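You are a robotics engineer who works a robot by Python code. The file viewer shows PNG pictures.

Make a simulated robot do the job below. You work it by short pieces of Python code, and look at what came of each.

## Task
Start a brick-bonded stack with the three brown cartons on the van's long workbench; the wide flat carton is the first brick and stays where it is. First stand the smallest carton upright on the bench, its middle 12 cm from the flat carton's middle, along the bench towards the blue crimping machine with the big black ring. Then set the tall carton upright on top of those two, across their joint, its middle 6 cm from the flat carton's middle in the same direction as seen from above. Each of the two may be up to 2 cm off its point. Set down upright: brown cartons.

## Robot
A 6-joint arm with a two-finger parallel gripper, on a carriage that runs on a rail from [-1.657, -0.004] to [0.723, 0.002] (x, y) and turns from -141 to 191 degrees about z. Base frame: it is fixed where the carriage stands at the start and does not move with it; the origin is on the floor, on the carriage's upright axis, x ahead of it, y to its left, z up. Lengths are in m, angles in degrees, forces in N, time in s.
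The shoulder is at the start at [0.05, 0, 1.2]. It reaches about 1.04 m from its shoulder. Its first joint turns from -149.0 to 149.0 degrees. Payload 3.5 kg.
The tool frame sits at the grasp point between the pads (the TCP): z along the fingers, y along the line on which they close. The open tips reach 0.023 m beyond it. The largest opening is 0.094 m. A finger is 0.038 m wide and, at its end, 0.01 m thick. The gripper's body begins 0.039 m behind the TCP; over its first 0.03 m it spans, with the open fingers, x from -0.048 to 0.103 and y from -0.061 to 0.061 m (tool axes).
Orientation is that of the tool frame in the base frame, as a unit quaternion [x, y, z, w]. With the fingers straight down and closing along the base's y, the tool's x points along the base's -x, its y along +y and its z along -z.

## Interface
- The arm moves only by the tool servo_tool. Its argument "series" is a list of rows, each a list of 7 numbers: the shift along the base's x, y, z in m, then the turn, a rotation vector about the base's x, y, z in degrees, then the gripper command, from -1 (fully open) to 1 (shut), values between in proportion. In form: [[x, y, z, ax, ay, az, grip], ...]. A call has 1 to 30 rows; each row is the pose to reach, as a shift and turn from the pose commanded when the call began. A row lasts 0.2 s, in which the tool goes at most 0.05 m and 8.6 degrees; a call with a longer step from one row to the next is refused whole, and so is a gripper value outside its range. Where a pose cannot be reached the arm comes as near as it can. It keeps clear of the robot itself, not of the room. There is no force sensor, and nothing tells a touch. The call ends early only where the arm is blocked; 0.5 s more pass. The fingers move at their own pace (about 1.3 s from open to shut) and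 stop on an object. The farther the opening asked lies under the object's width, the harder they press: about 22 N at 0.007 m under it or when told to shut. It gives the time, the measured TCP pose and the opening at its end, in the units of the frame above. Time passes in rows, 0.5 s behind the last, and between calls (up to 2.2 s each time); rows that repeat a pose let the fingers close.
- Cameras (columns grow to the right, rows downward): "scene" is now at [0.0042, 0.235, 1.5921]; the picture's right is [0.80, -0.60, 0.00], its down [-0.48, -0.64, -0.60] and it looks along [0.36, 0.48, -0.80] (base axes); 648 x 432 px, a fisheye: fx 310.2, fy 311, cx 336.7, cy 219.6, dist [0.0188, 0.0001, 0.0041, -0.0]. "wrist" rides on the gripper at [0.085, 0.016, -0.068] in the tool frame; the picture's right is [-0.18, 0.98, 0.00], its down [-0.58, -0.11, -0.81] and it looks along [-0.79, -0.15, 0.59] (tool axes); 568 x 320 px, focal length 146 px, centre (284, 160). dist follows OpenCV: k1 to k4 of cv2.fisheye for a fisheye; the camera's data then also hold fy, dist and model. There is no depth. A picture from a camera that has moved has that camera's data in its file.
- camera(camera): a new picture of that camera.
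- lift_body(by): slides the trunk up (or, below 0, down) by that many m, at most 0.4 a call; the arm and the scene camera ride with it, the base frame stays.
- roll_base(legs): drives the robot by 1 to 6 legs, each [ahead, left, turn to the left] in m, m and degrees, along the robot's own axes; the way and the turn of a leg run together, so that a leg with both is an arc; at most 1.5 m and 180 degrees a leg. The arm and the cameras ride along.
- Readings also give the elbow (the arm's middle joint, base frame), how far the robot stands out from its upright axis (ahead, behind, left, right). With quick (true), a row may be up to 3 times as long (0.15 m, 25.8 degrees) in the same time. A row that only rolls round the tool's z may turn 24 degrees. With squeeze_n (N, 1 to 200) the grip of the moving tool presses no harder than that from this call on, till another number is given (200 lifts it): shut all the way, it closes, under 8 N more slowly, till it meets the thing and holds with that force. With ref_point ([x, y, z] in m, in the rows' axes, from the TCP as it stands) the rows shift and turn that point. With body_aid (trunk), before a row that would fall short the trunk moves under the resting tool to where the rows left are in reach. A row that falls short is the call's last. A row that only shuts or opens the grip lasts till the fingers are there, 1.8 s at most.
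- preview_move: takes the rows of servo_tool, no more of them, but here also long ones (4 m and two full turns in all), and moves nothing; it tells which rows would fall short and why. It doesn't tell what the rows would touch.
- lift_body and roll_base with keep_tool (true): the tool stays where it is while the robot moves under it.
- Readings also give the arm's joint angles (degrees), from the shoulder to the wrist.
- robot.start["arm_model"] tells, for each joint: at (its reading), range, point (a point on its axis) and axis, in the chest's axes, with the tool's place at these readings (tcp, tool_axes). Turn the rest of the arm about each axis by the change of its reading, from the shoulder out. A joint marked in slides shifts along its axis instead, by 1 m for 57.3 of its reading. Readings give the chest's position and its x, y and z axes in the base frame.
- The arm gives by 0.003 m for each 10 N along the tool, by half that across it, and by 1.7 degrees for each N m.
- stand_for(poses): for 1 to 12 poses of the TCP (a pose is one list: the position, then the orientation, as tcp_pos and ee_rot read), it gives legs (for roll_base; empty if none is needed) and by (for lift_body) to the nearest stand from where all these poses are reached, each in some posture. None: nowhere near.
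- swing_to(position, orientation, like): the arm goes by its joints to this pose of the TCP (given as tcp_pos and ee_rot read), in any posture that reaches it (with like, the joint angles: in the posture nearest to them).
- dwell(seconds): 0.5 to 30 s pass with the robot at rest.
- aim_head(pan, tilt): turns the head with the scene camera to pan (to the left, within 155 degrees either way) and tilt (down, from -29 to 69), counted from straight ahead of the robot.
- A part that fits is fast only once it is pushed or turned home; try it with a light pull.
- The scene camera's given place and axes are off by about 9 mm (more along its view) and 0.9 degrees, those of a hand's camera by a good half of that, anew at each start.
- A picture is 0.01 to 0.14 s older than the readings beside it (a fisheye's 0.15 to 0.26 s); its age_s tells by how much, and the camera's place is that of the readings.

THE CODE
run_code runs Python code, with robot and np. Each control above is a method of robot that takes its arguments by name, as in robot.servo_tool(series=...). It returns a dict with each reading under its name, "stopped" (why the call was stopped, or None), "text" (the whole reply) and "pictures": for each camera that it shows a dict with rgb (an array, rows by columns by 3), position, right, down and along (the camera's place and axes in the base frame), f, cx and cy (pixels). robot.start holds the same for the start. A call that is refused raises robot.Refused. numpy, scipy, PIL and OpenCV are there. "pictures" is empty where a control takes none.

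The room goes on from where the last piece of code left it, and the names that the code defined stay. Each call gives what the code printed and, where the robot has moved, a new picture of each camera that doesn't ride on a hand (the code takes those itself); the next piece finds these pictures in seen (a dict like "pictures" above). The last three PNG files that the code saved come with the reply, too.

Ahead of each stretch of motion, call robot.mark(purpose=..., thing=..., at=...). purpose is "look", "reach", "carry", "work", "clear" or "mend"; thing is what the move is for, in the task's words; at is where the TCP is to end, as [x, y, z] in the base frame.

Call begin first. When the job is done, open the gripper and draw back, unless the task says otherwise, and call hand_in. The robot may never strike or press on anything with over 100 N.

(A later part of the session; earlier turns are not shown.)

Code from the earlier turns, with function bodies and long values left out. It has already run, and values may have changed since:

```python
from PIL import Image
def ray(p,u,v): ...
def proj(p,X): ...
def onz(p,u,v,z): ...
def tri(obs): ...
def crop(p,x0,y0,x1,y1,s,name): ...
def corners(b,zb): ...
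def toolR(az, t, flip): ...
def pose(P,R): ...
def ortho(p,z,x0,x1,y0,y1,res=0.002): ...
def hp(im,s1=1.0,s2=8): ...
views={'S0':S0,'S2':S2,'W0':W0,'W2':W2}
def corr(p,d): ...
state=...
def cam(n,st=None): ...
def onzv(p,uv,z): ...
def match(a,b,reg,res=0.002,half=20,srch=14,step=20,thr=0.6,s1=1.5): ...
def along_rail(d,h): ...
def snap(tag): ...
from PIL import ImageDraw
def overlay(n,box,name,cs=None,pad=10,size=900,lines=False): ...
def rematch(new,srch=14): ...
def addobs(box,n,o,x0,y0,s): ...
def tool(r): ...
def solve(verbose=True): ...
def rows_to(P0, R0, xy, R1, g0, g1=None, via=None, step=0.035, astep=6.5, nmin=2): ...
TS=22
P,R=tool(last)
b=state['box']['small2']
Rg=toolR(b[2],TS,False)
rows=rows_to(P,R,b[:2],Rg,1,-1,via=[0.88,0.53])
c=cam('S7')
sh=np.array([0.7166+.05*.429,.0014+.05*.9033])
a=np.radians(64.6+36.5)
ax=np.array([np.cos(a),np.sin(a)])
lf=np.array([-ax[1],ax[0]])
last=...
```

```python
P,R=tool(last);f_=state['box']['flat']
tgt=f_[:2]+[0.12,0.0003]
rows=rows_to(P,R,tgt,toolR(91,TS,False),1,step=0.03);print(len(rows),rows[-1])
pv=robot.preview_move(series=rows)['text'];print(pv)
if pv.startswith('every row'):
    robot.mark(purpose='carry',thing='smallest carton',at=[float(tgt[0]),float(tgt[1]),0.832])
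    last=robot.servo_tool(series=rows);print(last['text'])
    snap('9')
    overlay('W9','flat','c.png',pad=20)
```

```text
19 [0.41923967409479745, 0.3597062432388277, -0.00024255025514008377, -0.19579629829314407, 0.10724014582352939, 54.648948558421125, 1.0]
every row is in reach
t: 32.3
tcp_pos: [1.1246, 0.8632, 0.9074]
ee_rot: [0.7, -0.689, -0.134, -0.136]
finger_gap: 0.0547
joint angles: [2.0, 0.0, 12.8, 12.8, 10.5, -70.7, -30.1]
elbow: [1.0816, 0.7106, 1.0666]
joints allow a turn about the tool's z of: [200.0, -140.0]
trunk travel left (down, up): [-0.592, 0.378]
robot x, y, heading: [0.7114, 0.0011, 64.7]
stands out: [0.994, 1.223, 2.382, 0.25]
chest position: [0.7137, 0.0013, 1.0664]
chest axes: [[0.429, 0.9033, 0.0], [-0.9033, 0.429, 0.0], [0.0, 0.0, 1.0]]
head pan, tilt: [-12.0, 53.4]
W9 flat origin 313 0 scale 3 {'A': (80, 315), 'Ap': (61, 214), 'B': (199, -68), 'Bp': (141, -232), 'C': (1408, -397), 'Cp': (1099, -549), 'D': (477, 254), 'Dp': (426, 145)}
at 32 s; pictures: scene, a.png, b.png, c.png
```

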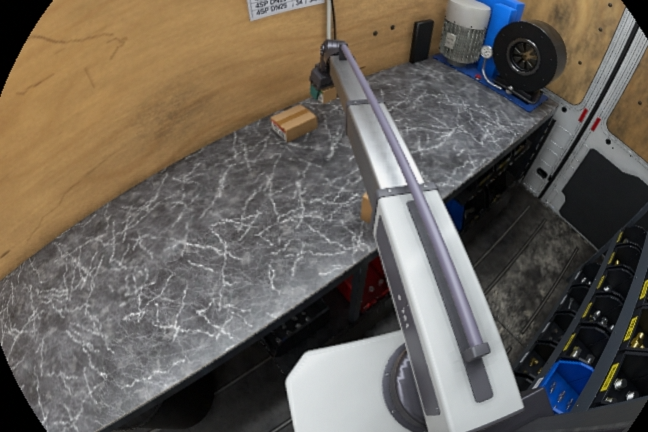

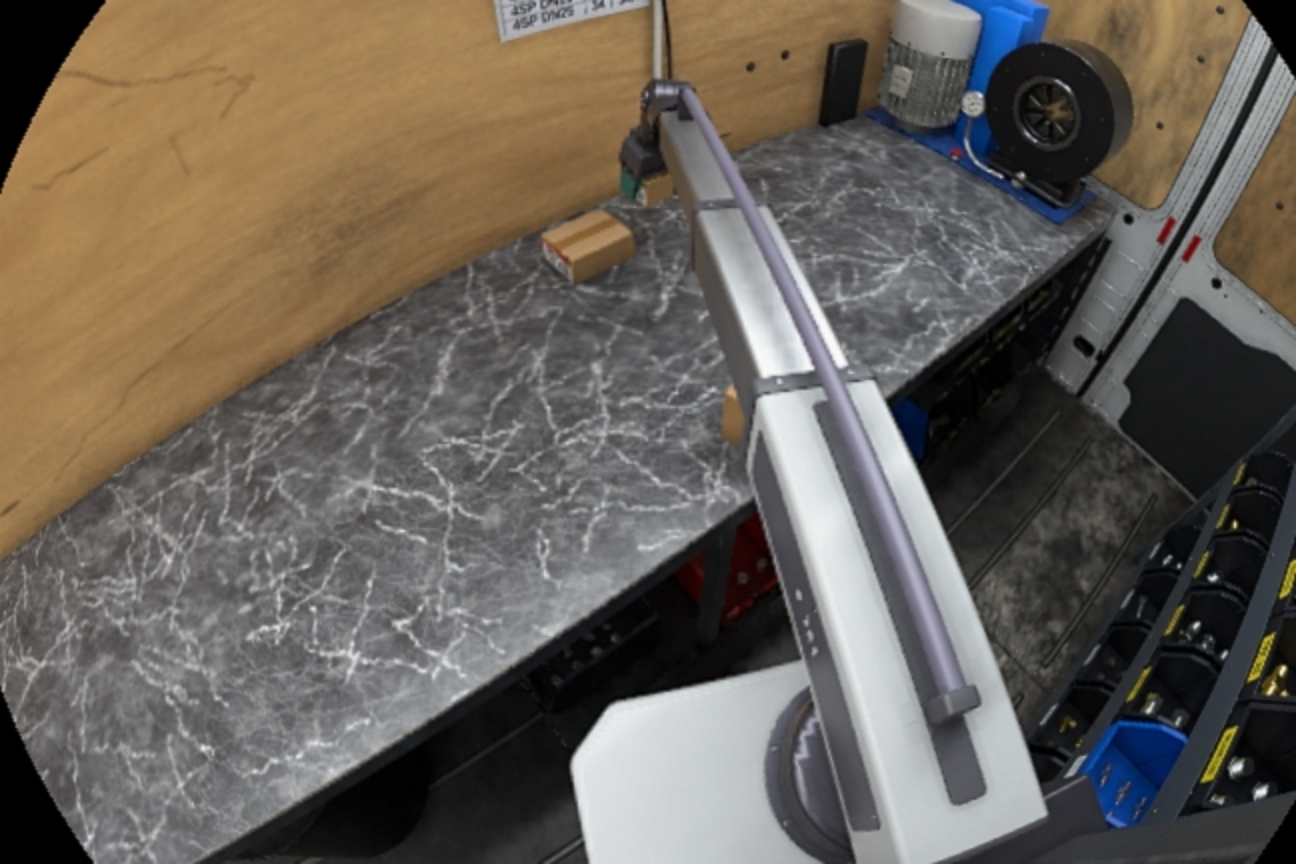

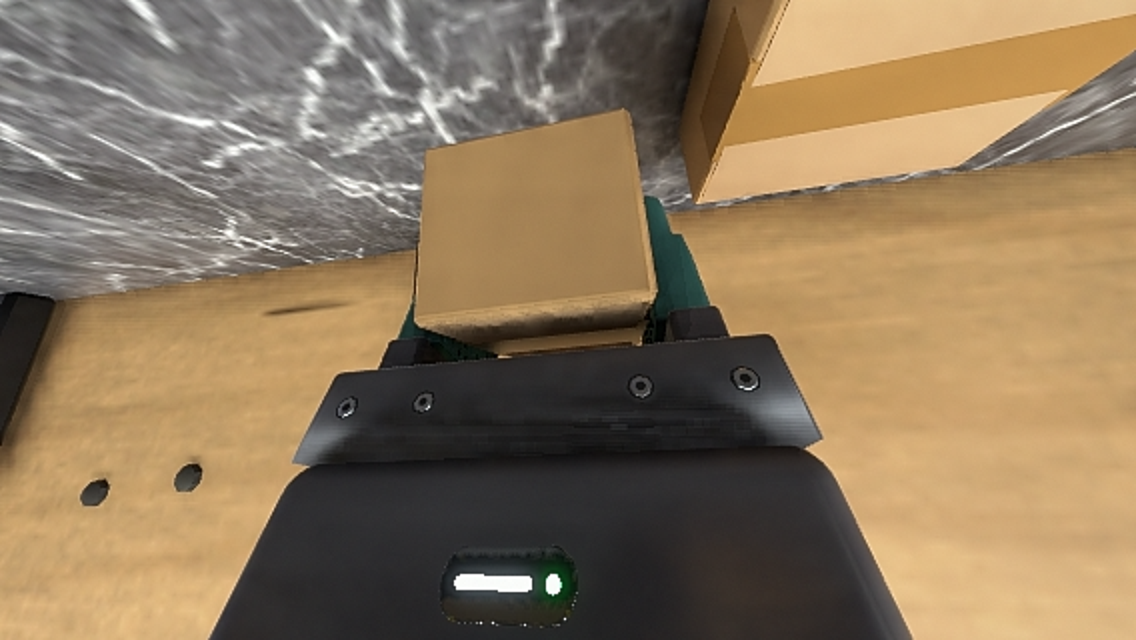

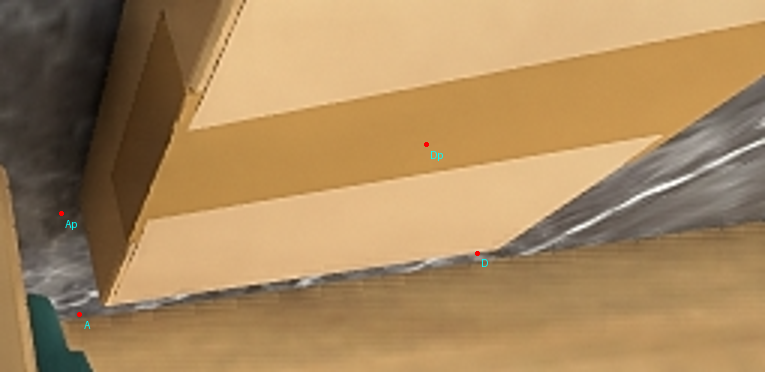

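```python
addobs('flat','W9',{'A':(105,307),'Ap':(80,206),'D':(497,249)},313,0,3)
addobs('small2','W8',{'C':(160,596),'Cp':(184,252),'D':(642,538),'Dp':(582,170)},167,12,4)
rematch([('S6','S9',(0.3,1.7,0.34,1.0)),('S6','W7',(0.6,1.3,0.36,1.0))],srch=8)
m=match('S6','W9',(1.05,1.4,0.8,1.0),half=14,srch=8,step=8,thr=0.5,s1=2)
overlay('W9','flat','a.png',pad=20,lines=True);overlay('S9','flat','b.png')
c=cam('W9');zt=state['zb']+state['box']['flat'][5]
for q in ((188,131),(765,21),(146,220),(660,135),(105,307),(497,249),(240,0),(765,76)):
    print(q,onz(c,313+q[0]/3,q[1]/3,zt))
ims=[ortho(cam(n),state['zb'],0.85,1.4,0.7,1.02,0.001) for n in ('S6','W9','W6','W7')]
Image.fromarray(np.vstack([np.hstack(ims[:2]),np.hstack(ims[2:])])).save('c.png')
```

```text
S6 S9 259 [-0.0014  0.0007] [0.0005 0.0004]
S6 W7 89 [0.0006 0.0016] [0.0009 0.0006]
S6 S9 277 [0.0001 0.0001] [0.0003 0.0003]
S6 W7 90 [0.     0.0001] [0.0006 0.0005]
zb 0.7994 +- 0.0009
S [0.0027 0.0054 0.0214] [-0.6364 -0.0275  0.5688]
W [0.0014 0.0049 0.0058] [ 0.1961  0.3162 -0.2158]
tall [ 0.9904  0.4224 20.2774  0.1086  0.0689  0.0882]
small [ 0.6517  0.511  46.822   0.0748  0.0546  0.0478]
flat [1.002  0.8614 1.0356 0.1214 0.0982 0.0461]
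small2 [ 0.7057  0.5035 36.5376  0.0745  0.054   0.0482]
[(('tall', 'S0'), 6, 0.93), (('tall', 'W0'), 7, 0.96), (('tall', 'W2'), 7, 0.68), (('small', 'S0'), 6, 0.76), (('small', 'W2'), 4, 0.94), (('flat', 'S0'), 7, 0.91), (('small', 'W3'), 6, 0.54), (('tall', 'W3'), 7, 0.33), (('small', 'W4'), 4, 0.56), (('flat', 'S6'), 7, 0.44), (('small2', 'S6'), 7, 0.56), (('tall', 'S6'), 6, 0.42), (('flat', 'S4'), 7, 0.7), (('flat', 'W9'), 3, 1.09), (('small2', 'W8'), 4, 0.68), ('tips', 4, 0.84), (('S0', 'S2'), 82, 0.18), (('S0', 'W2'), 111, 0.19), (('S0', 'S3'), 85, 0.18), (('S0', 'W3'), 107, 0.3), (('W2', 'W3'), 29, 0.29), (('S3', 'S4'), 82, 0.17), (('S3', 'S6'), 99, 0.22), (('S6', 'W6'), 67, 0.21), (('S3', 'W5'), 31, 0.2), (('S6', 'S9'), 93, 0.13), (('S6', 'W7'), 90, 0.36)]
S6 W9 44 [-0.006  0.002] [0.0008 0.0007]
W9 flat origin 320 0 scale 3 {'A': (80, 308), 'Ap': (60, 206), 'B': (240, -100), 'Bp': (171, -264), 'C': (1480, -432), 'Cp': (1143, -580), 'D': (476, 249), 'Dp': (423, 139)}
S9 flat origin 260 94 scale 13 {'A': (528, 132), 'Ap': (542, 272), 'B': (746, 289), 'Bp': (754, 434), 'C': (338, 482), 'Cp': (360, 629), 'D': (136, 309), 'Dp': (162, 451)}
(188, 131) [1.0591 0.8483 0.8455]
(765, 21) [0.9558 0.8478 0.8455]
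(146, 220) [1.0598 0.8727 0.8455]
(660, 135) [0.9424 0.8724 0.8455]
(105, 307) [1.0607 0.9111 0.8455]
(497, 249) [0.9403 0.9096 0.8455]
(240, 0) [1.0603 0.8255 0.8455]
(765, 76) [0.9383 0.8605 0.8455]
at 32 s; pictures: a.png, b.png, c.png
```

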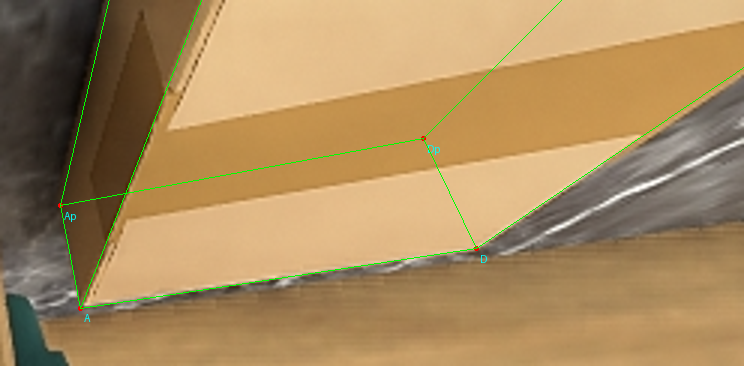

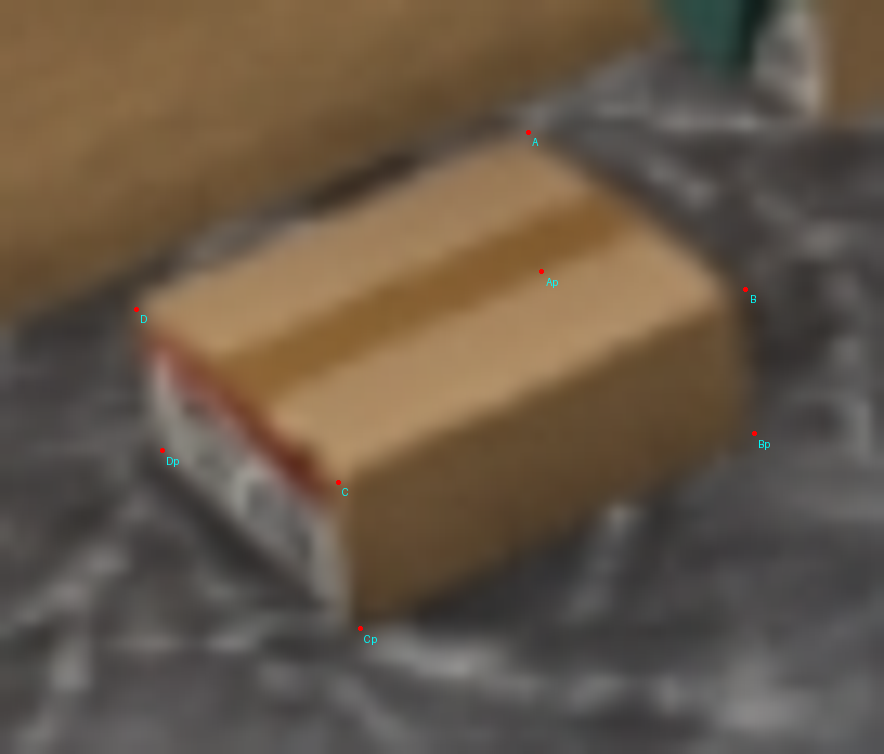

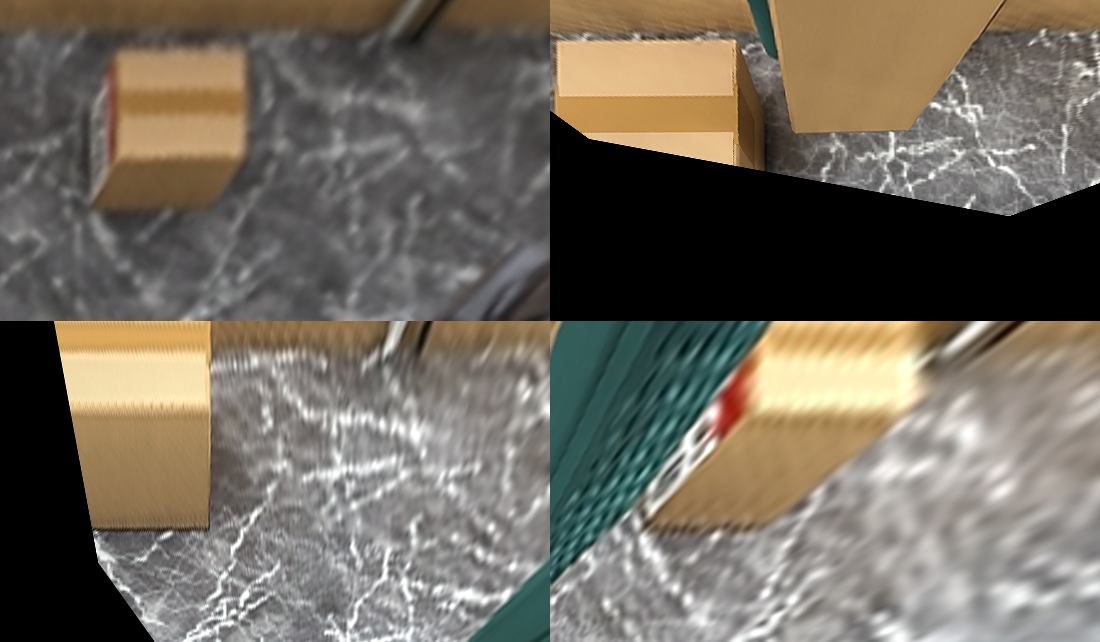

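```python
robot.mark(purpose='carry',thing='smallest carton',at=[1.1206,0.8615,0.831])
last=robot.servo_tool(series=[[-0.004,-0.0017,0,0,0,0,1]])
last=robot.lift_body(by=-0.0765);print(last['text'])
snap('10')
overlay('W10','flat','c.png',pad=20,lines=True)
```

```text
t: 34.3
tcp_pos: [1.1203, 0.8612, 0.8327]
ee_rot: [0.699, -0.689, -0.136, -0.134]
finger_gap: 0.055
joint angles: [1.9, 0.0, 12.7, 12.7, 10.8, -70.6, -29.9]
elbow: [1.0758, 0.7092, 0.9927]
trunk travel left (down, up): [-0.515, 0.455]
robot x, y, heading: [0.7114, 0.0011, 64.7]
stands out: [0.991, 1.223, 2.382, 0.25]
chest position: [0.7141, 0.0004, 0.9895]
chest axes: [[0.429, 0.9033, 0.0005], [-0.9033, 0.429, 0.0], [-0.0002, -0.0004, 1.0]]
head pan, tilt: [-12.0, 53.4]
W10 flat origin 325 0 scale 3 {'A': (85, 511), 'Ap': (60, 380), 'B': (346, 353), 'Bp': (230, 44), 'C': (2424, 85), 'Cp': (1668, -281), 'D': (540, 470), 'Dp': (473, 326)}
at 34 s; pictures: scene, a.png, b.png, c.png
```

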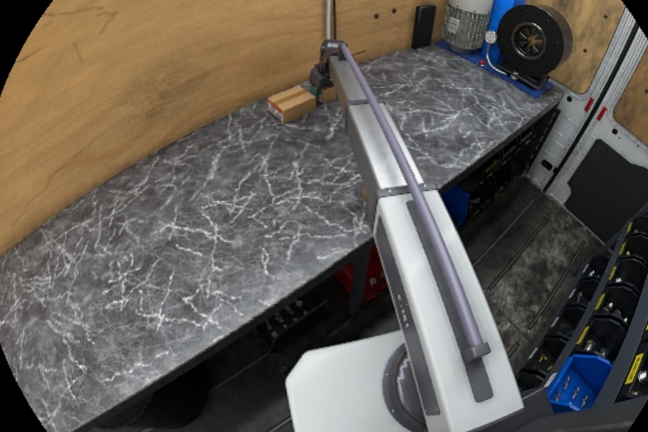

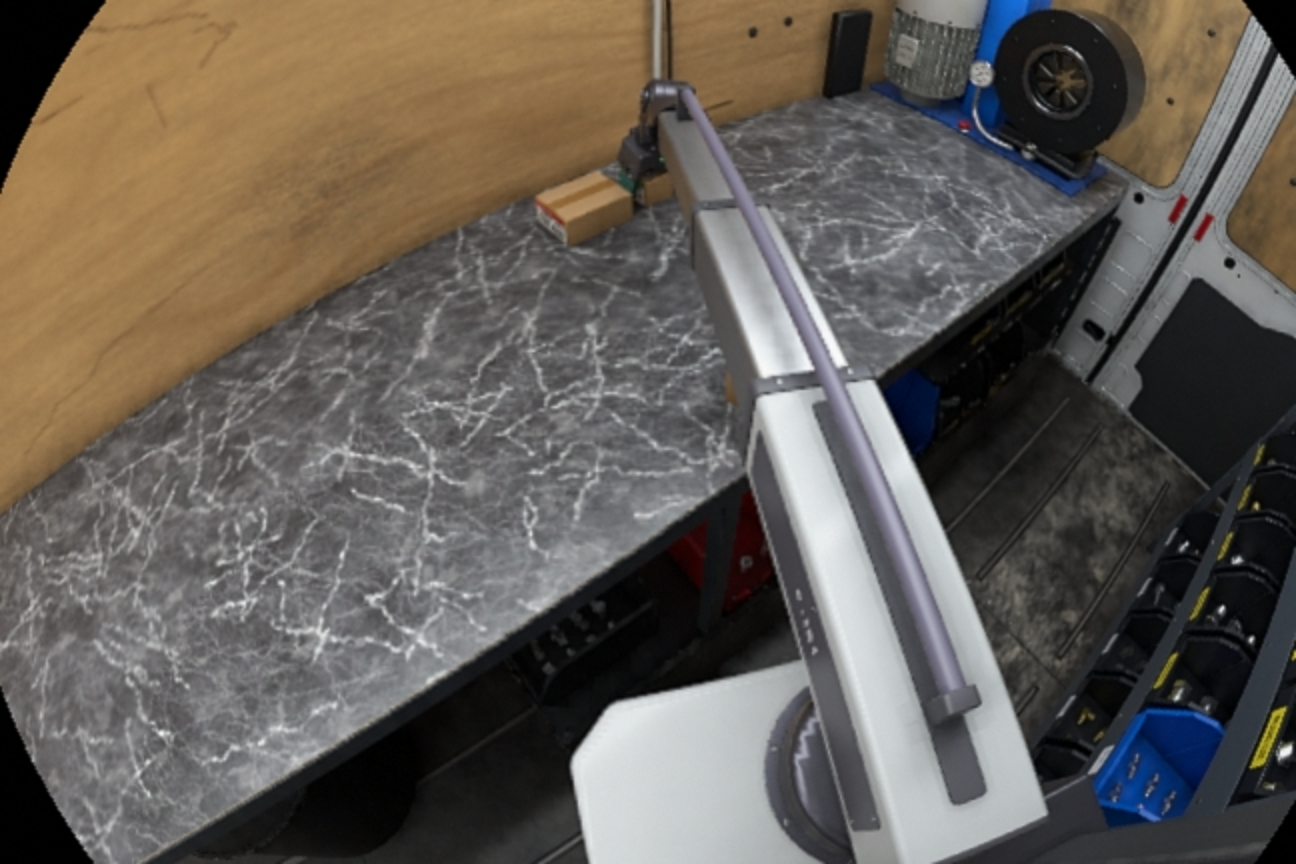

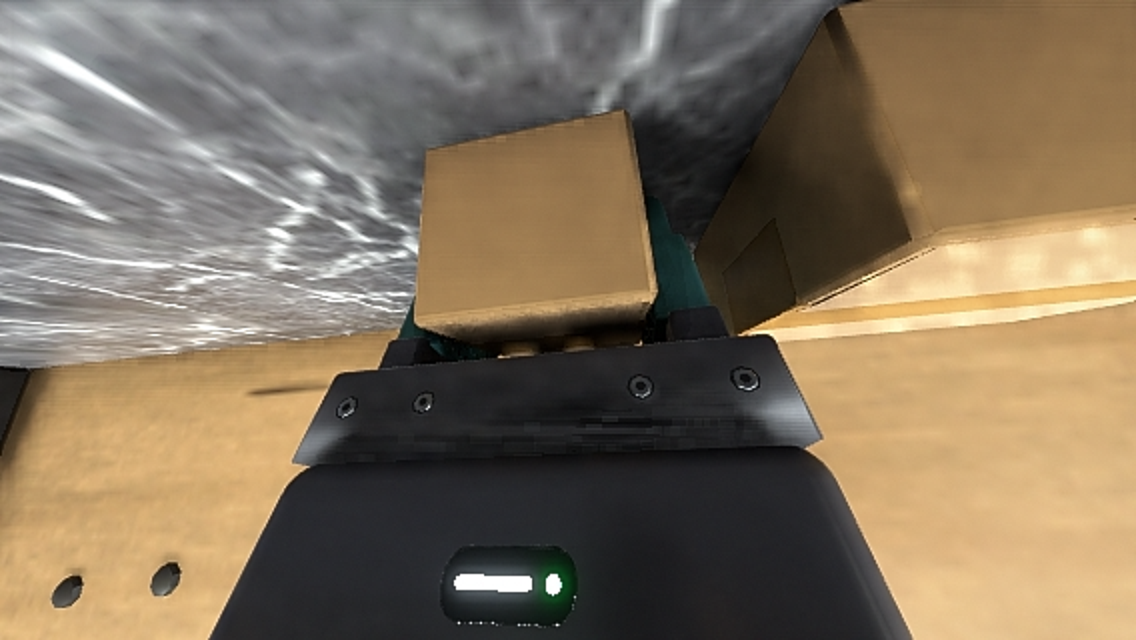

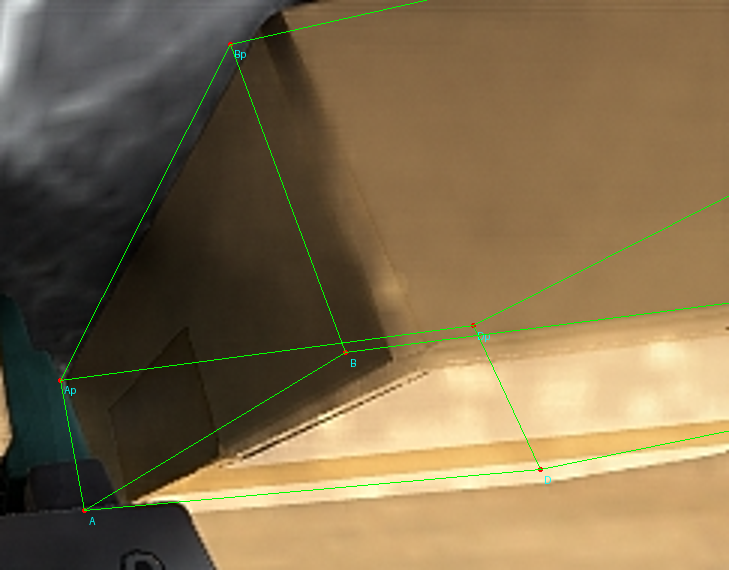

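```python
robot.mark(purpose='clear',thing='smallest carton',at=[1.1203,0.8612,0.955])
last=robot.servo_tool(series=[[0,0,0,0,0,0,-0.43]]);print(last['tcp_pos'],last['finger_gap'])
views['W11']=robot.camera(camera='wrist')['pictures']['wrist']
if last['finger_gap']>0.062:
    last=robot.lift_body(by=0.125);print(last['text'])
    snap('12')
    crop(views['W11'],0,0,568,320,2,'c.png')
    P,R=tool(last);b=state['box']['tall'];TT=14
    rows=rows_to(P,R,b[:2],toolR(b[2],TT,False),-0.43,-1);print(len(rows),rows[-1])
    print(robot.preview_move(series=rows)['text'])
```

```text
[1.1223, 0.8622, 0.8309] 0.0665
t: 37.0
tcp_pos: [1.1213, 0.8619, 0.9553]
ee_rot: [0.702, -0.687, -0.134, -0.133]
finger_gap: 0.0665
joint angles: [1.8, 0.0, 12.7, 12.7, 10.6, -70.9, -30.3]
elbow: [1.0725, 0.7082, 1.1155]
trunk travel left (down, up): [-0.64, 0.33]
robot x, y, heading: [0.7114, 0.0011, 64.7]
stands out: [0.994, 1.223, 2.382, 0.25]
chest position: [0.7146, 0.0011, 1.1152]
chest axes: [[0.429, 0.9033, -0.0001], [-0.9033, 0.429, 0.0], [0.0, 0.0001, 1.0]]
head pan, tilt: [-12.0, 53.4]
14 [-0.13094287163872675, -0.4395371557964889, -0.0071476215951808975, -6.752448099290359, 4.791855493352498, -70.82699031182055, -1.0]
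every row is in reach
at 37 s; pictures: scene, a.png, b.png, c.png
```

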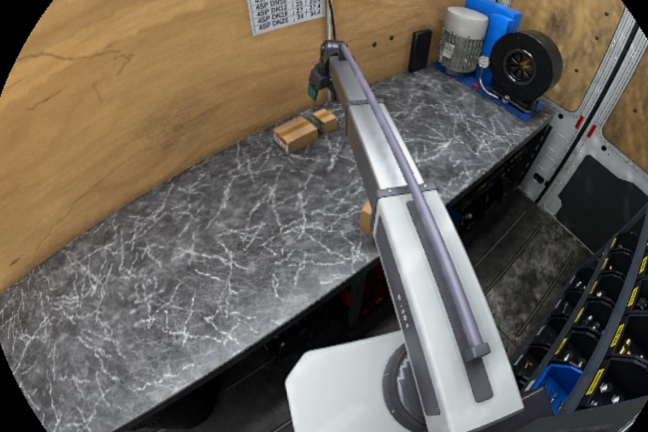

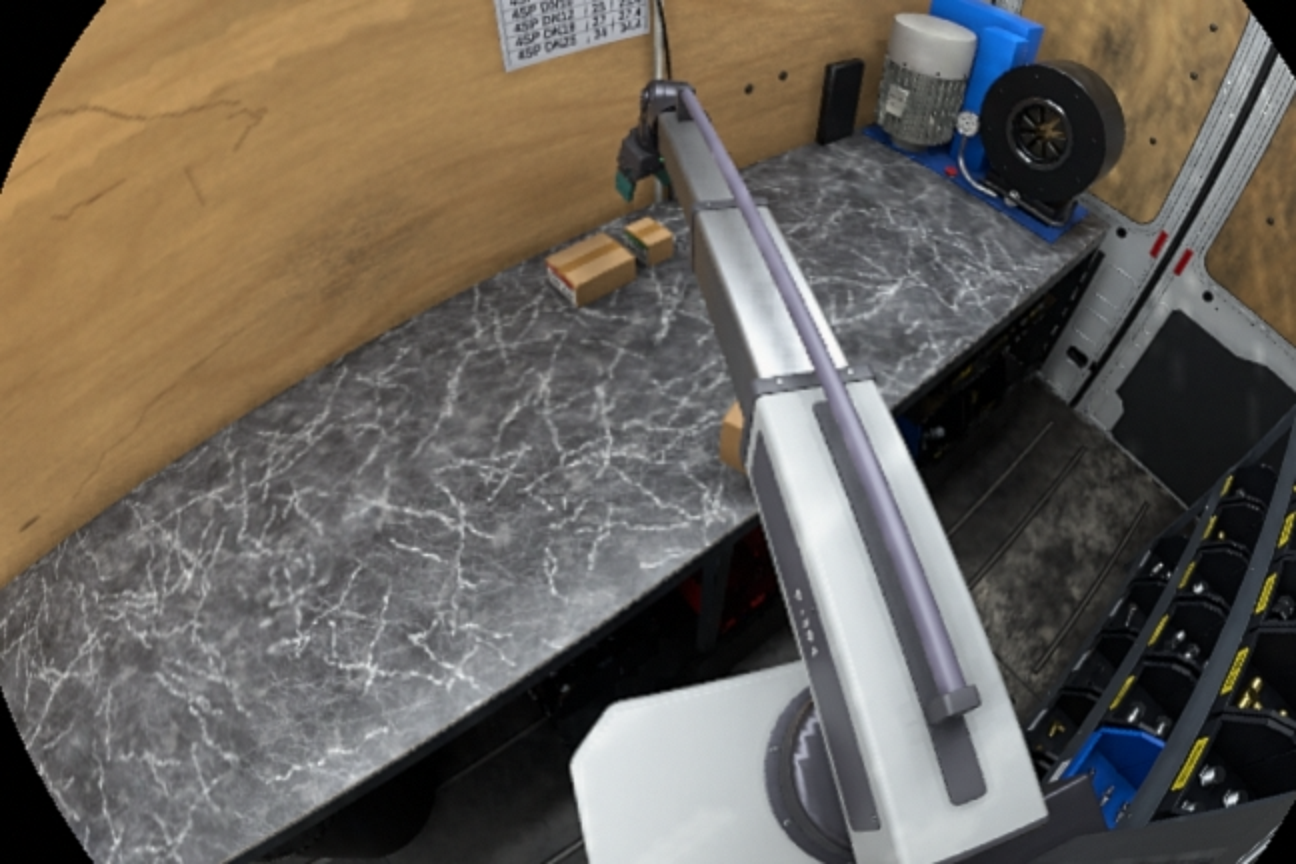

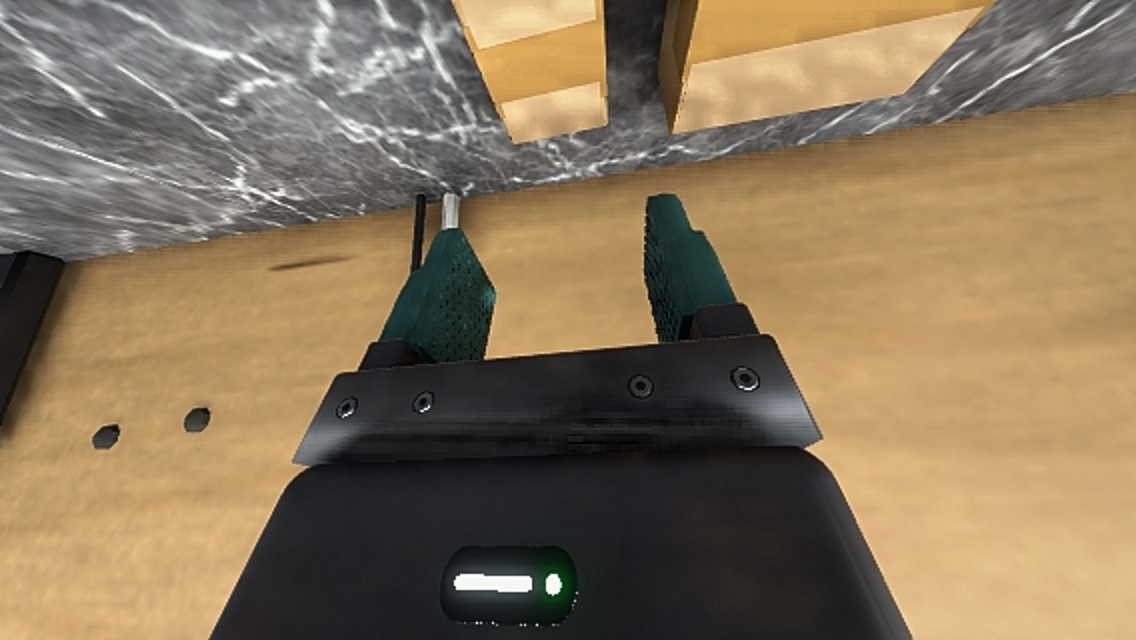

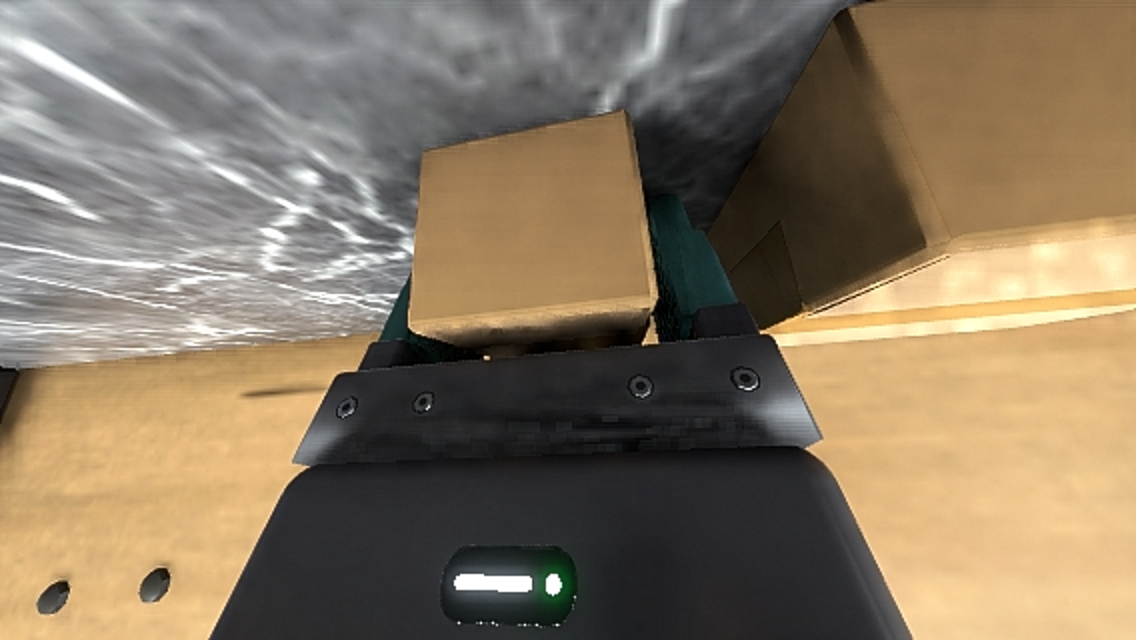

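```python
c=cam('W12');zf=state['zb']+0.0465;zs=state['zb']+0.048
sA=onz(c,608/2,124/2,zs);sB=onz(c,513/2,143/2,zs);fA=onz(c,674/2,134/2,zf);fD=onz(c,906/2,93/2,zf)
print(sA,sB,fA,fD,'dx',(sA+sB)[0]/2-(fA+fD)[0]/2,'dy',((sA+sB)[1]/2-0.0374)-((fA+fD)[1]/2-0.0491))
print('tape y small',[onz(c,u/2,v/2,zs)[1].round(4) for u,v in ((478,49),(596,19),(503,103),(600,83))],'flat',[onz(c,u/2,v/2,zf)[1].round(4) for u,v in ((692,64),(982,8))])
state['box']['small3']=np.array([1.122,0.862,91,.0748,.0546,.048])
rematch([('S6','S12',(0.3,1.7,0.34,1.0))],srch=8)
overlay('S12','small3','a.png');overlay('W12','small3','b.png',pad=30,lines=True)
```

```text
[1.0956 0.8959 0.8474] [1.1504 0.8972 0.8474] [1.057  0.9117 0.8459] [0.9367 0.9107 0.8459] dx 0.1262053328907614 dy -0.002971278449540038
tape y small [np.float64(0.8493), np.float64(0.848), np.float64(0.8735), np.float64(0.8731)] flat [np.float64(0.8738), np.float64(0.8742)]
S6 S12 256 [-0.0015  0.0016] [0.0008 0.0007]
S6 S12 269 [-0.0001 -0.    ] [0.0003 0.0004]
zb 0.7993 +- 0.0009
S [0.0026 0.0053 0.0211] [-0.6366 -0.0407  0.5671]
W [0.0014 0.0049 0.0058] [ 0.1975  0.3139 -0.2128]
tall [ 0.9904  0.4223 20.2745  0.1087  0.0689  0.0882]
small [ 0.6517  0.5111 46.8171  0.0748  0.0546  0.0478]
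flat [1.0021 0.8615 1.0354 0.1215 0.0982 0.0461]
small2 [ 0.7057  0.5035 36.5327  0.0745  0.054   0.0482]
small3 [ 926723.4674   66069.0979 -100353.479   362617.5615  932487.218
  379156.2426]
[(('tall', 'S0'), 6, 0.93), (('tall', 'W0'), 7, 0.96), (('tall', 'W2'), 7, 0.68), (('small', 'S0'), 6, 0.76), (('small', 'W2'), 4, 0.94), (('flat', 'S0'), 7, 0.91), (('small', 'W3'), 6, 0.54), (('tall', 'W3'), 7, 0.33), (('small', 'W4'), 4, 0.55), (('flat', 'S6'), 7, 0.44), (('small2', 'S6'), 7, 0.56), (('tall', 'S6'), 6, 0.42), (('flat', 'S4'), 7, 0.7), (('flat', 'W9'), 3, 1.09), (('small2', 'W8'), 4, 0.68), ('tips', 4, 0.84), (('S0', 'S2'), 82, 0.18), (('S0', 'W2'), 111, 0.19), (('S0', 'S3'), 85, 0.18), (('S0', 'W3'), 107, 0.3), (('W2', 'W3'), 29, 0.29), (('S3', 'S4'), 82, 0.17), (('S3', 'S6'), 99, 0.22), (('S6', 'W6'), 67, 0.21), (('S3', 'W5'), 31, 0.2), (('S6', 'S9'), 93, 0.13), (('S6', 'W7'), 90, 0.36), (('S6', 'S12'), 90, 0.14)]
S12 small3 origin 467 0 scale 4 {'A': (143, -1214), 'Ap': (42, -257), 'B': (696, -457), 'Bp': (579, -72), 'C': (1125, -274), 'Cp': (938, 136), 'D': (1597, -1173), 'Dp': (1055, 222)}
W12 small3 origin 0 0 scale 1 {'A': (21, 473), 'Ap': (89, 212), 'B': (-403, 448), 'Bp': (-237, 234), 'C': (3301, -874), 'Cp': (-6203, 630), 'D': (790, -294), 'Dp': (2669, 40)}
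at 37 s; pictures: a.png, b.png
```

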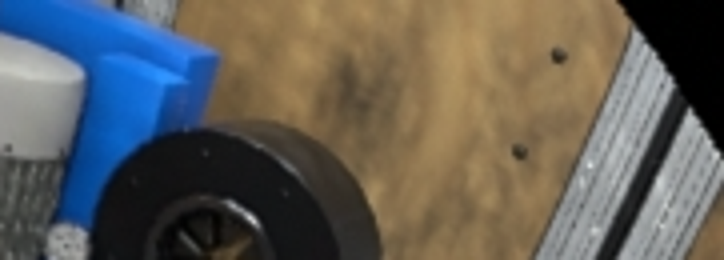

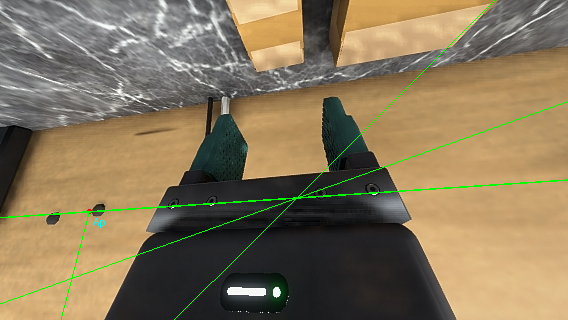

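```python
state['box']['small3']=np.array([1.123,0.860,91,.0748,.0546,.048])
overlay('S12','small3','a.png');overlay('S12','flat','b.png')
ims=[ortho(cam(n),state['zb']+0.047,0.9,1.2,0.76,0.96,0.0005) for n in ('S6','S12','W9','W12')]
im=Image.fromarray(np.vstack([np.hstack(ims[:2]),np.hstack(ims[2:])]));d=ImageDraw.Draw(im)
for ox in (0,600):
    for x in (0.94,1.06,1.093,1.147):d.line([ox+(x-0.9)/0.0005,0,ox+(x-0.9)/0.0005,800],fill='red')
im.save('c.png');print(state['v']['W9'],state['v']['W12'])
```

```text
S12 small3 origin 301 98 scale 20 {'A': (214, 316), 'Ap': (229, 529), 'B': (457, 207), 'Bp': (466, 418), 'C': (714, 386), 'Cp': (716, 601), 'D': (466, 502), 'Dp': (475, 720)}
S12 flat origin 262 105 scale 13 {'A': (517, 141), 'Ap': (530, 274), 'B': (729, 303), 'Bp': (737, 440), 'C': (336, 498), 'Cp': (357, 635), 'D': (138, 320), 'Dp': (163, 454)}
[-0.0039  0.0011  0.0002 -0.0002 -0.0004 -0.0002] [-0. -0. -0. -0.  0.  0.]
at 37 s; pictures: a.png, b.png, c.png
```

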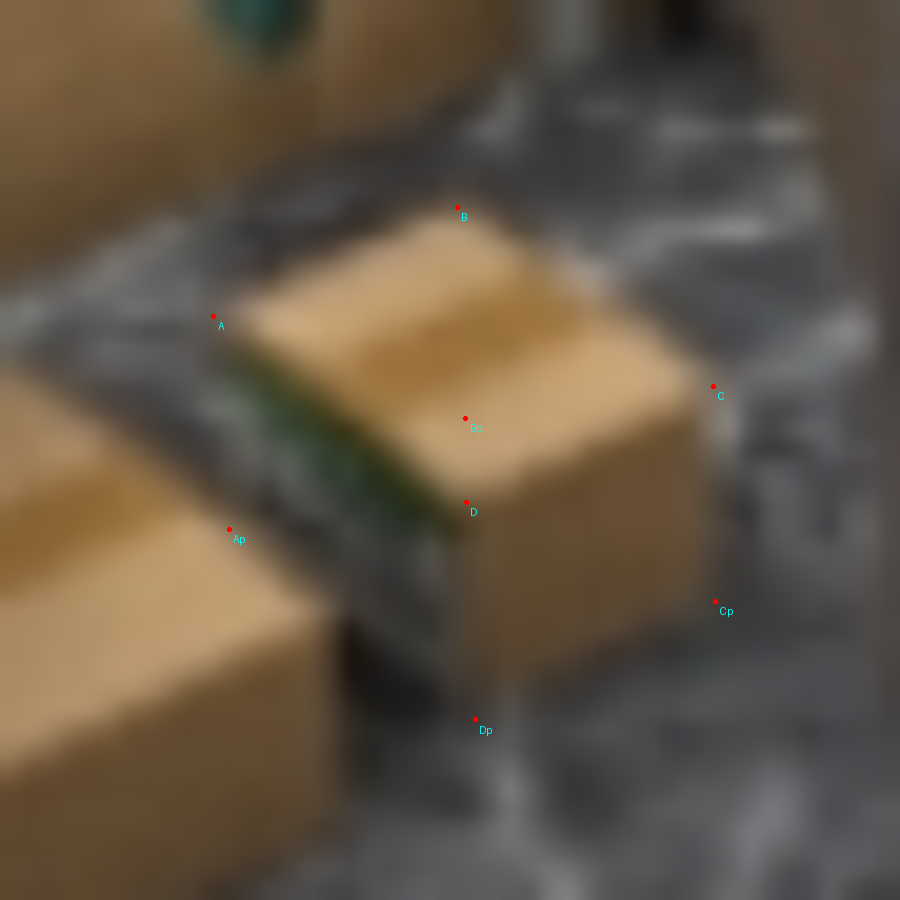

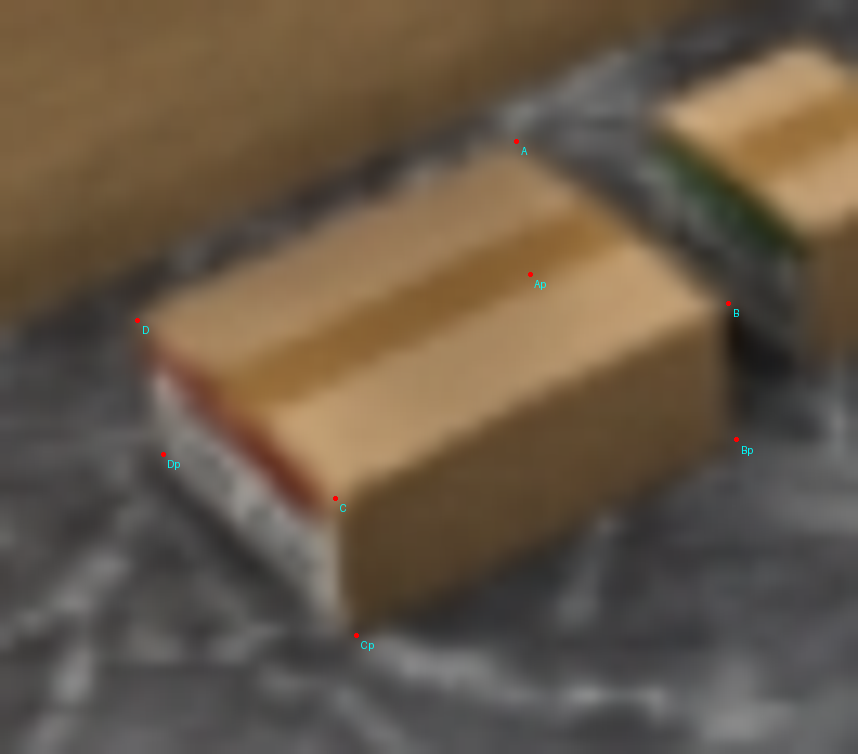

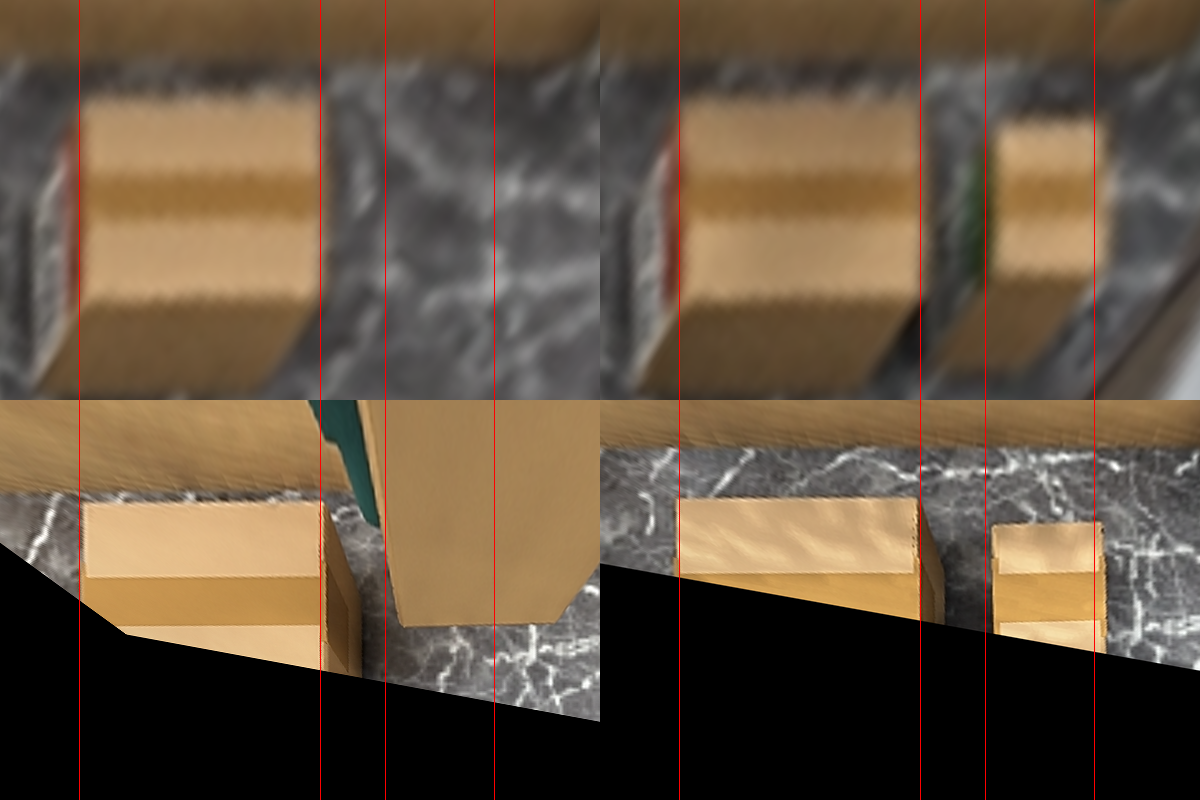

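```python
small3=state['box'].pop('small3')
robot.mark(purpose='reach',thing='tall carton',at=[float(b[0]),float(b[1]),0.869])
last=robot.servo_tool(series=rows);print(last['text'])
snap('13')
overlay('W13','tall','c.png',pad=20,lines=True)
P,R=tool(last)
print(robot.preview_move(series=rows_to(P,R,[1.062,0.8615],toolR(1,TT,False),1,step=0.03))['text'])
```

```text
t: 40.8
tcp_pos: [0.9878, 0.4213, 0.9491]
ee_rot: [-0.176, 0.977, 0.022, 0.121]
finger_gap: 0.092
joint angles: [5.2, 0.0, 0.6, 0.6, -8.9, -79.0, 39.9]
elbow: [0.9001, 0.322, 1.117]
joints allow a turn about the tool's z of: [130.0, -210.0]
trunk travel left (down, up): [-0.64, 0.33]
robot x, y, heading: [0.7114, 0.0011, 64.7]
stands out: [0.555, 1.223, 2.382, 0.25]
chest position: [0.7147, -0.0001, 1.1135]
chest axes: [[0.429, 0.9033, 0.0], [-0.9033, 0.429, 0.0], [0.0, 0.0, 1.0]]
head pan, tilt: [-12.0, 53.4]
W13 tall origin 179 0 scale 5 {'A': (684, 598), 'Ap': (644, 344), 'B': (404, 638), 'Bp': (410, 389), 'C': (102, 94), 'Cp': (199, -208), 'D': (714, -69), 'Dp': (628, -347)}
every row is in reach
at 41 s; pictures: scene, a.png, b.png, c.png
```

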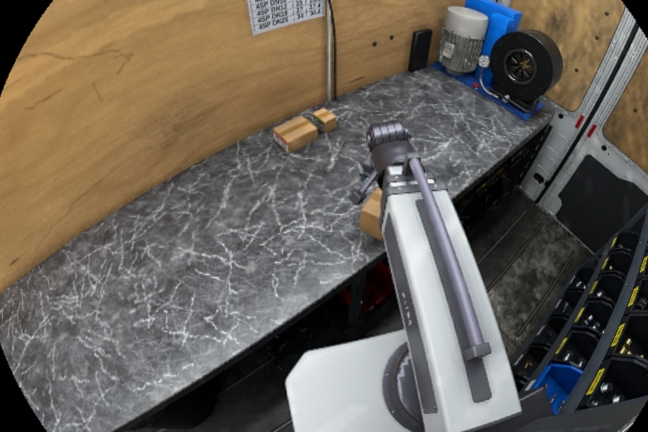

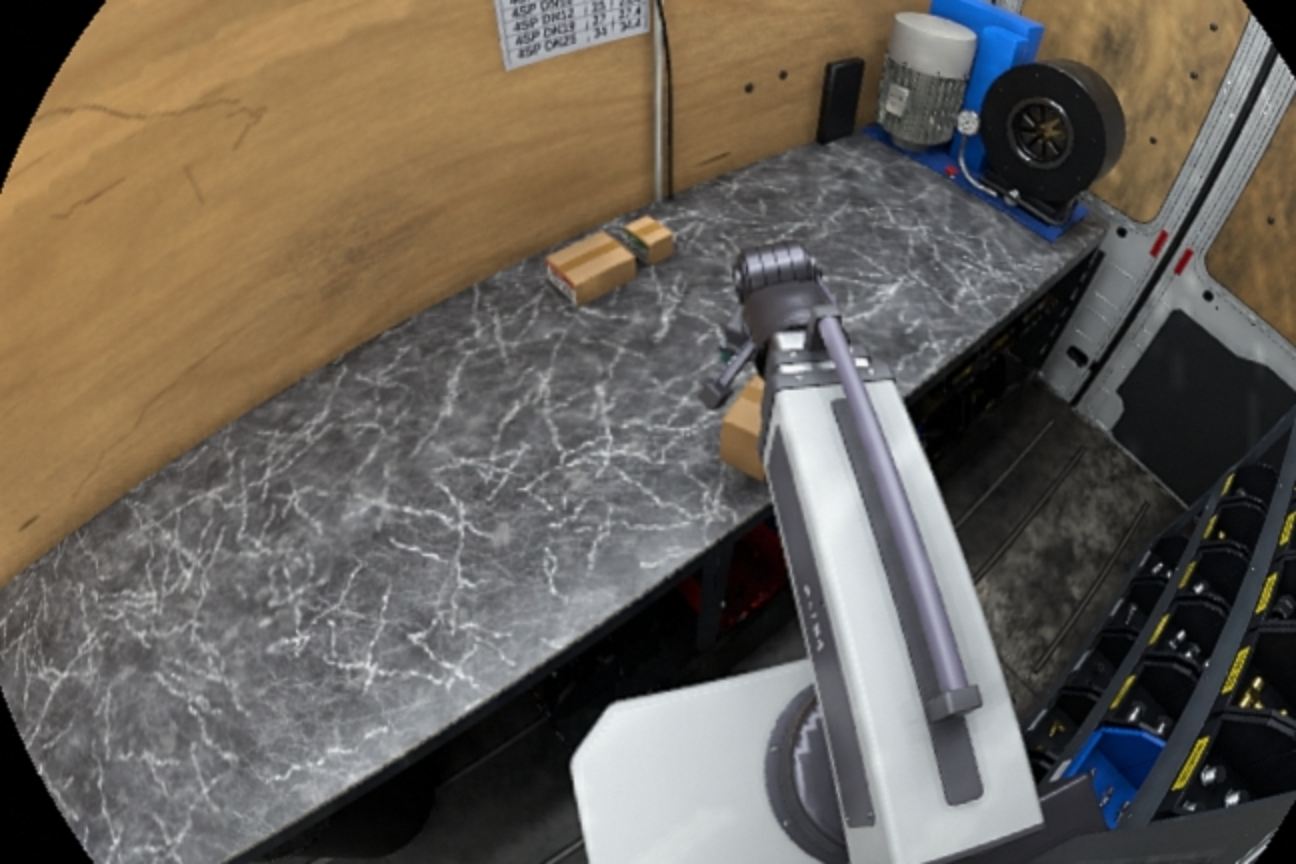

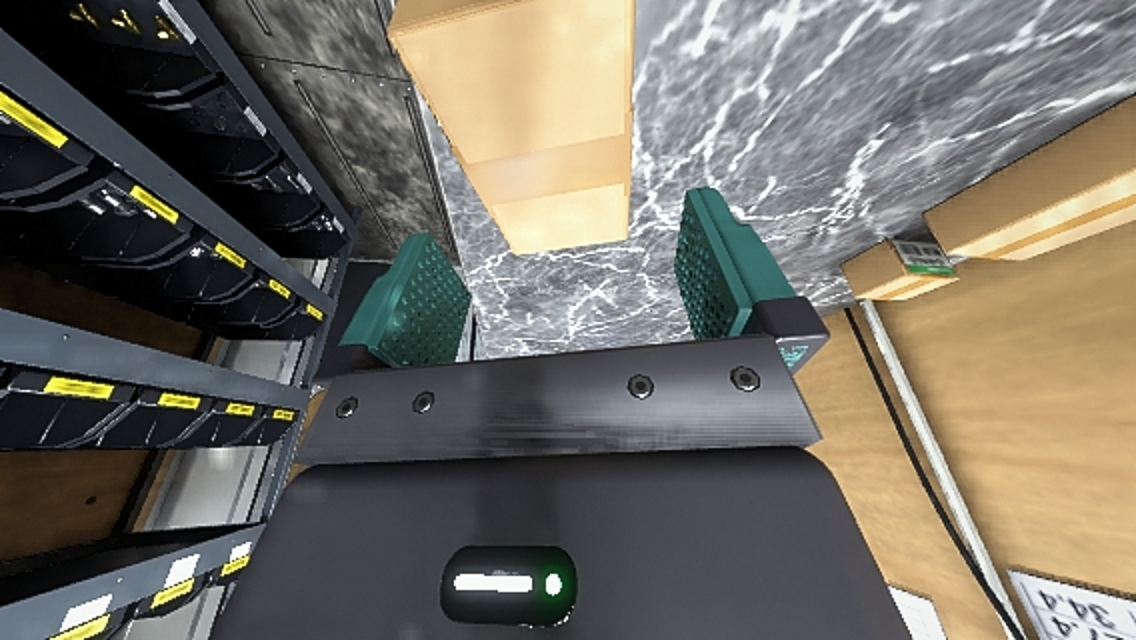

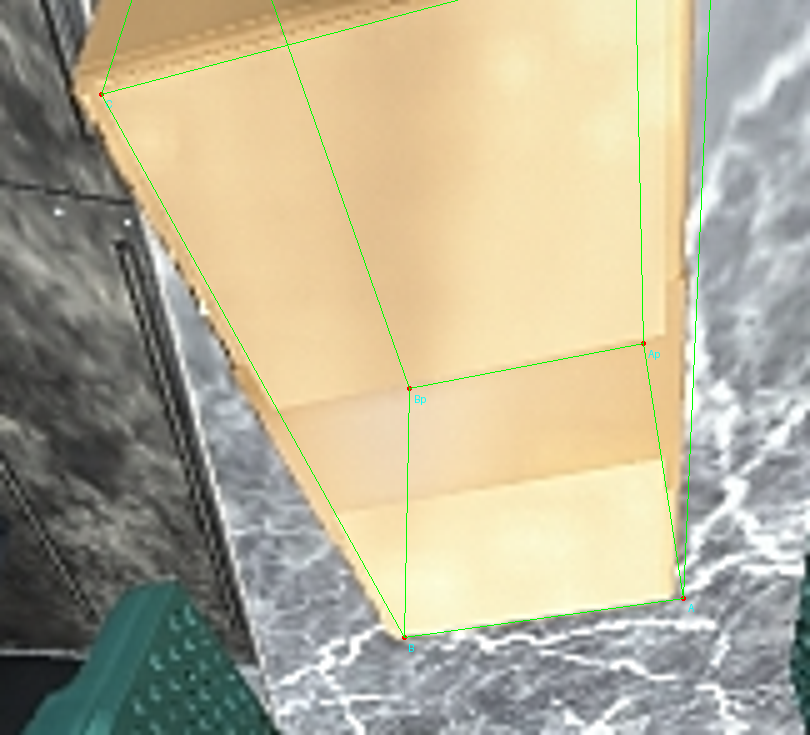

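```python
c=cam('W13');zt=state['zb']+0.0885
pts={k:onz(c,179+v[0]/5,v[1]/5,zt) for k,v in {'C':(74,86),'B':(392,637),'A':(676,598)}.items()}
ctr=(pts['C']+pts['A'])/2;a=np.radians(b[2]);off=np.array([[np.cos(a),np.sin(a)],[-np.sin(a),np.cos(a)]])@(ctr-P)[:2]
print(pts,'offset along/left',off,'yaw',np.degrees(np.arctan2(*(pts['B']-pts['C'])[1::-1])))
if abs(off[1])<0.005:
    last=robot.lift_body(by=float(0.8695-P[2]));print(last['tcp_pos'],last['stopped'])
    views['W14']=robot.camera(camera='wrist')['pictures']['wrist'];crop(views['W14'],0,0,568,320,2,'a.png')
    if not last['stopped']:
        last=robot.servo_tool(series=[[0,0,0,0,0,0,1]]);grasp_t=last;print(last['tcp_pos'],last['ee_rot'],last['finger_gap'],last['chest position'])
        Wg=robot.camera(camera='wrist')['pictures']['wrist'];crop(Wg,0,0,568,320,2,'b.png')
        if 0.062<last['finger_gap']<0.075:
            robot.mark(purpose='carry',thing='tall carton',at=[1.061,0.8615,0.918])
            last=robot.lift_body(by=0.08);print(last['text'])
            Wl=robot.camera(camera='wrist')['pictures']['wrist'];crop(Wl,0,0,568,320,2,'c.png')
```

```text
{'C': array([0.951 , 0.3685, 0.8878]), 'B': array([1.053 , 0.4058, 0.8878]), 'A': array([1.0294, 0.4715, 0.8878])} offset along/left [ 0.0018 -0.0021] yaw 20.102991677602695
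[0.9892, 0.4227, 0.8688] None
[0.9892, 0.4225, 0.8687] [-0.176, 0.977, 0.022, 0.121] 0.0688 [0.7151, 0.0018, 1.0355]
t: 45.5
tcp_pos: [0.9903, 0.4229, 0.9505]
ee_rot: [-0.176, 0.977, 0.022, 0.121]
finger_gap: 0.0688
joint angles: [5.2, 0.0, 0.6, 0.6, -9.0, -79.0, 39.9]
elbow: [0.8982, 0.321, 1.1216]
trunk travel left (down, up): [-0.64, 0.33]
robot x, y, heading: [0.7114, 0.0011, 64.7]
stands out: [0.547, 1.223, 2.382, 0.25]
chest position: [0.7136, 0.0017, 1.1172]
chest axes: [[0.429, 0.9033, -0.0002], [-0.9033, 0.429, 0.0], [0.0001, 0.0001, 1.0]]
head pan, tilt: [-12.0, 53.4]
at 45 s; pictures: scene, a.png, b.png, c.png
```

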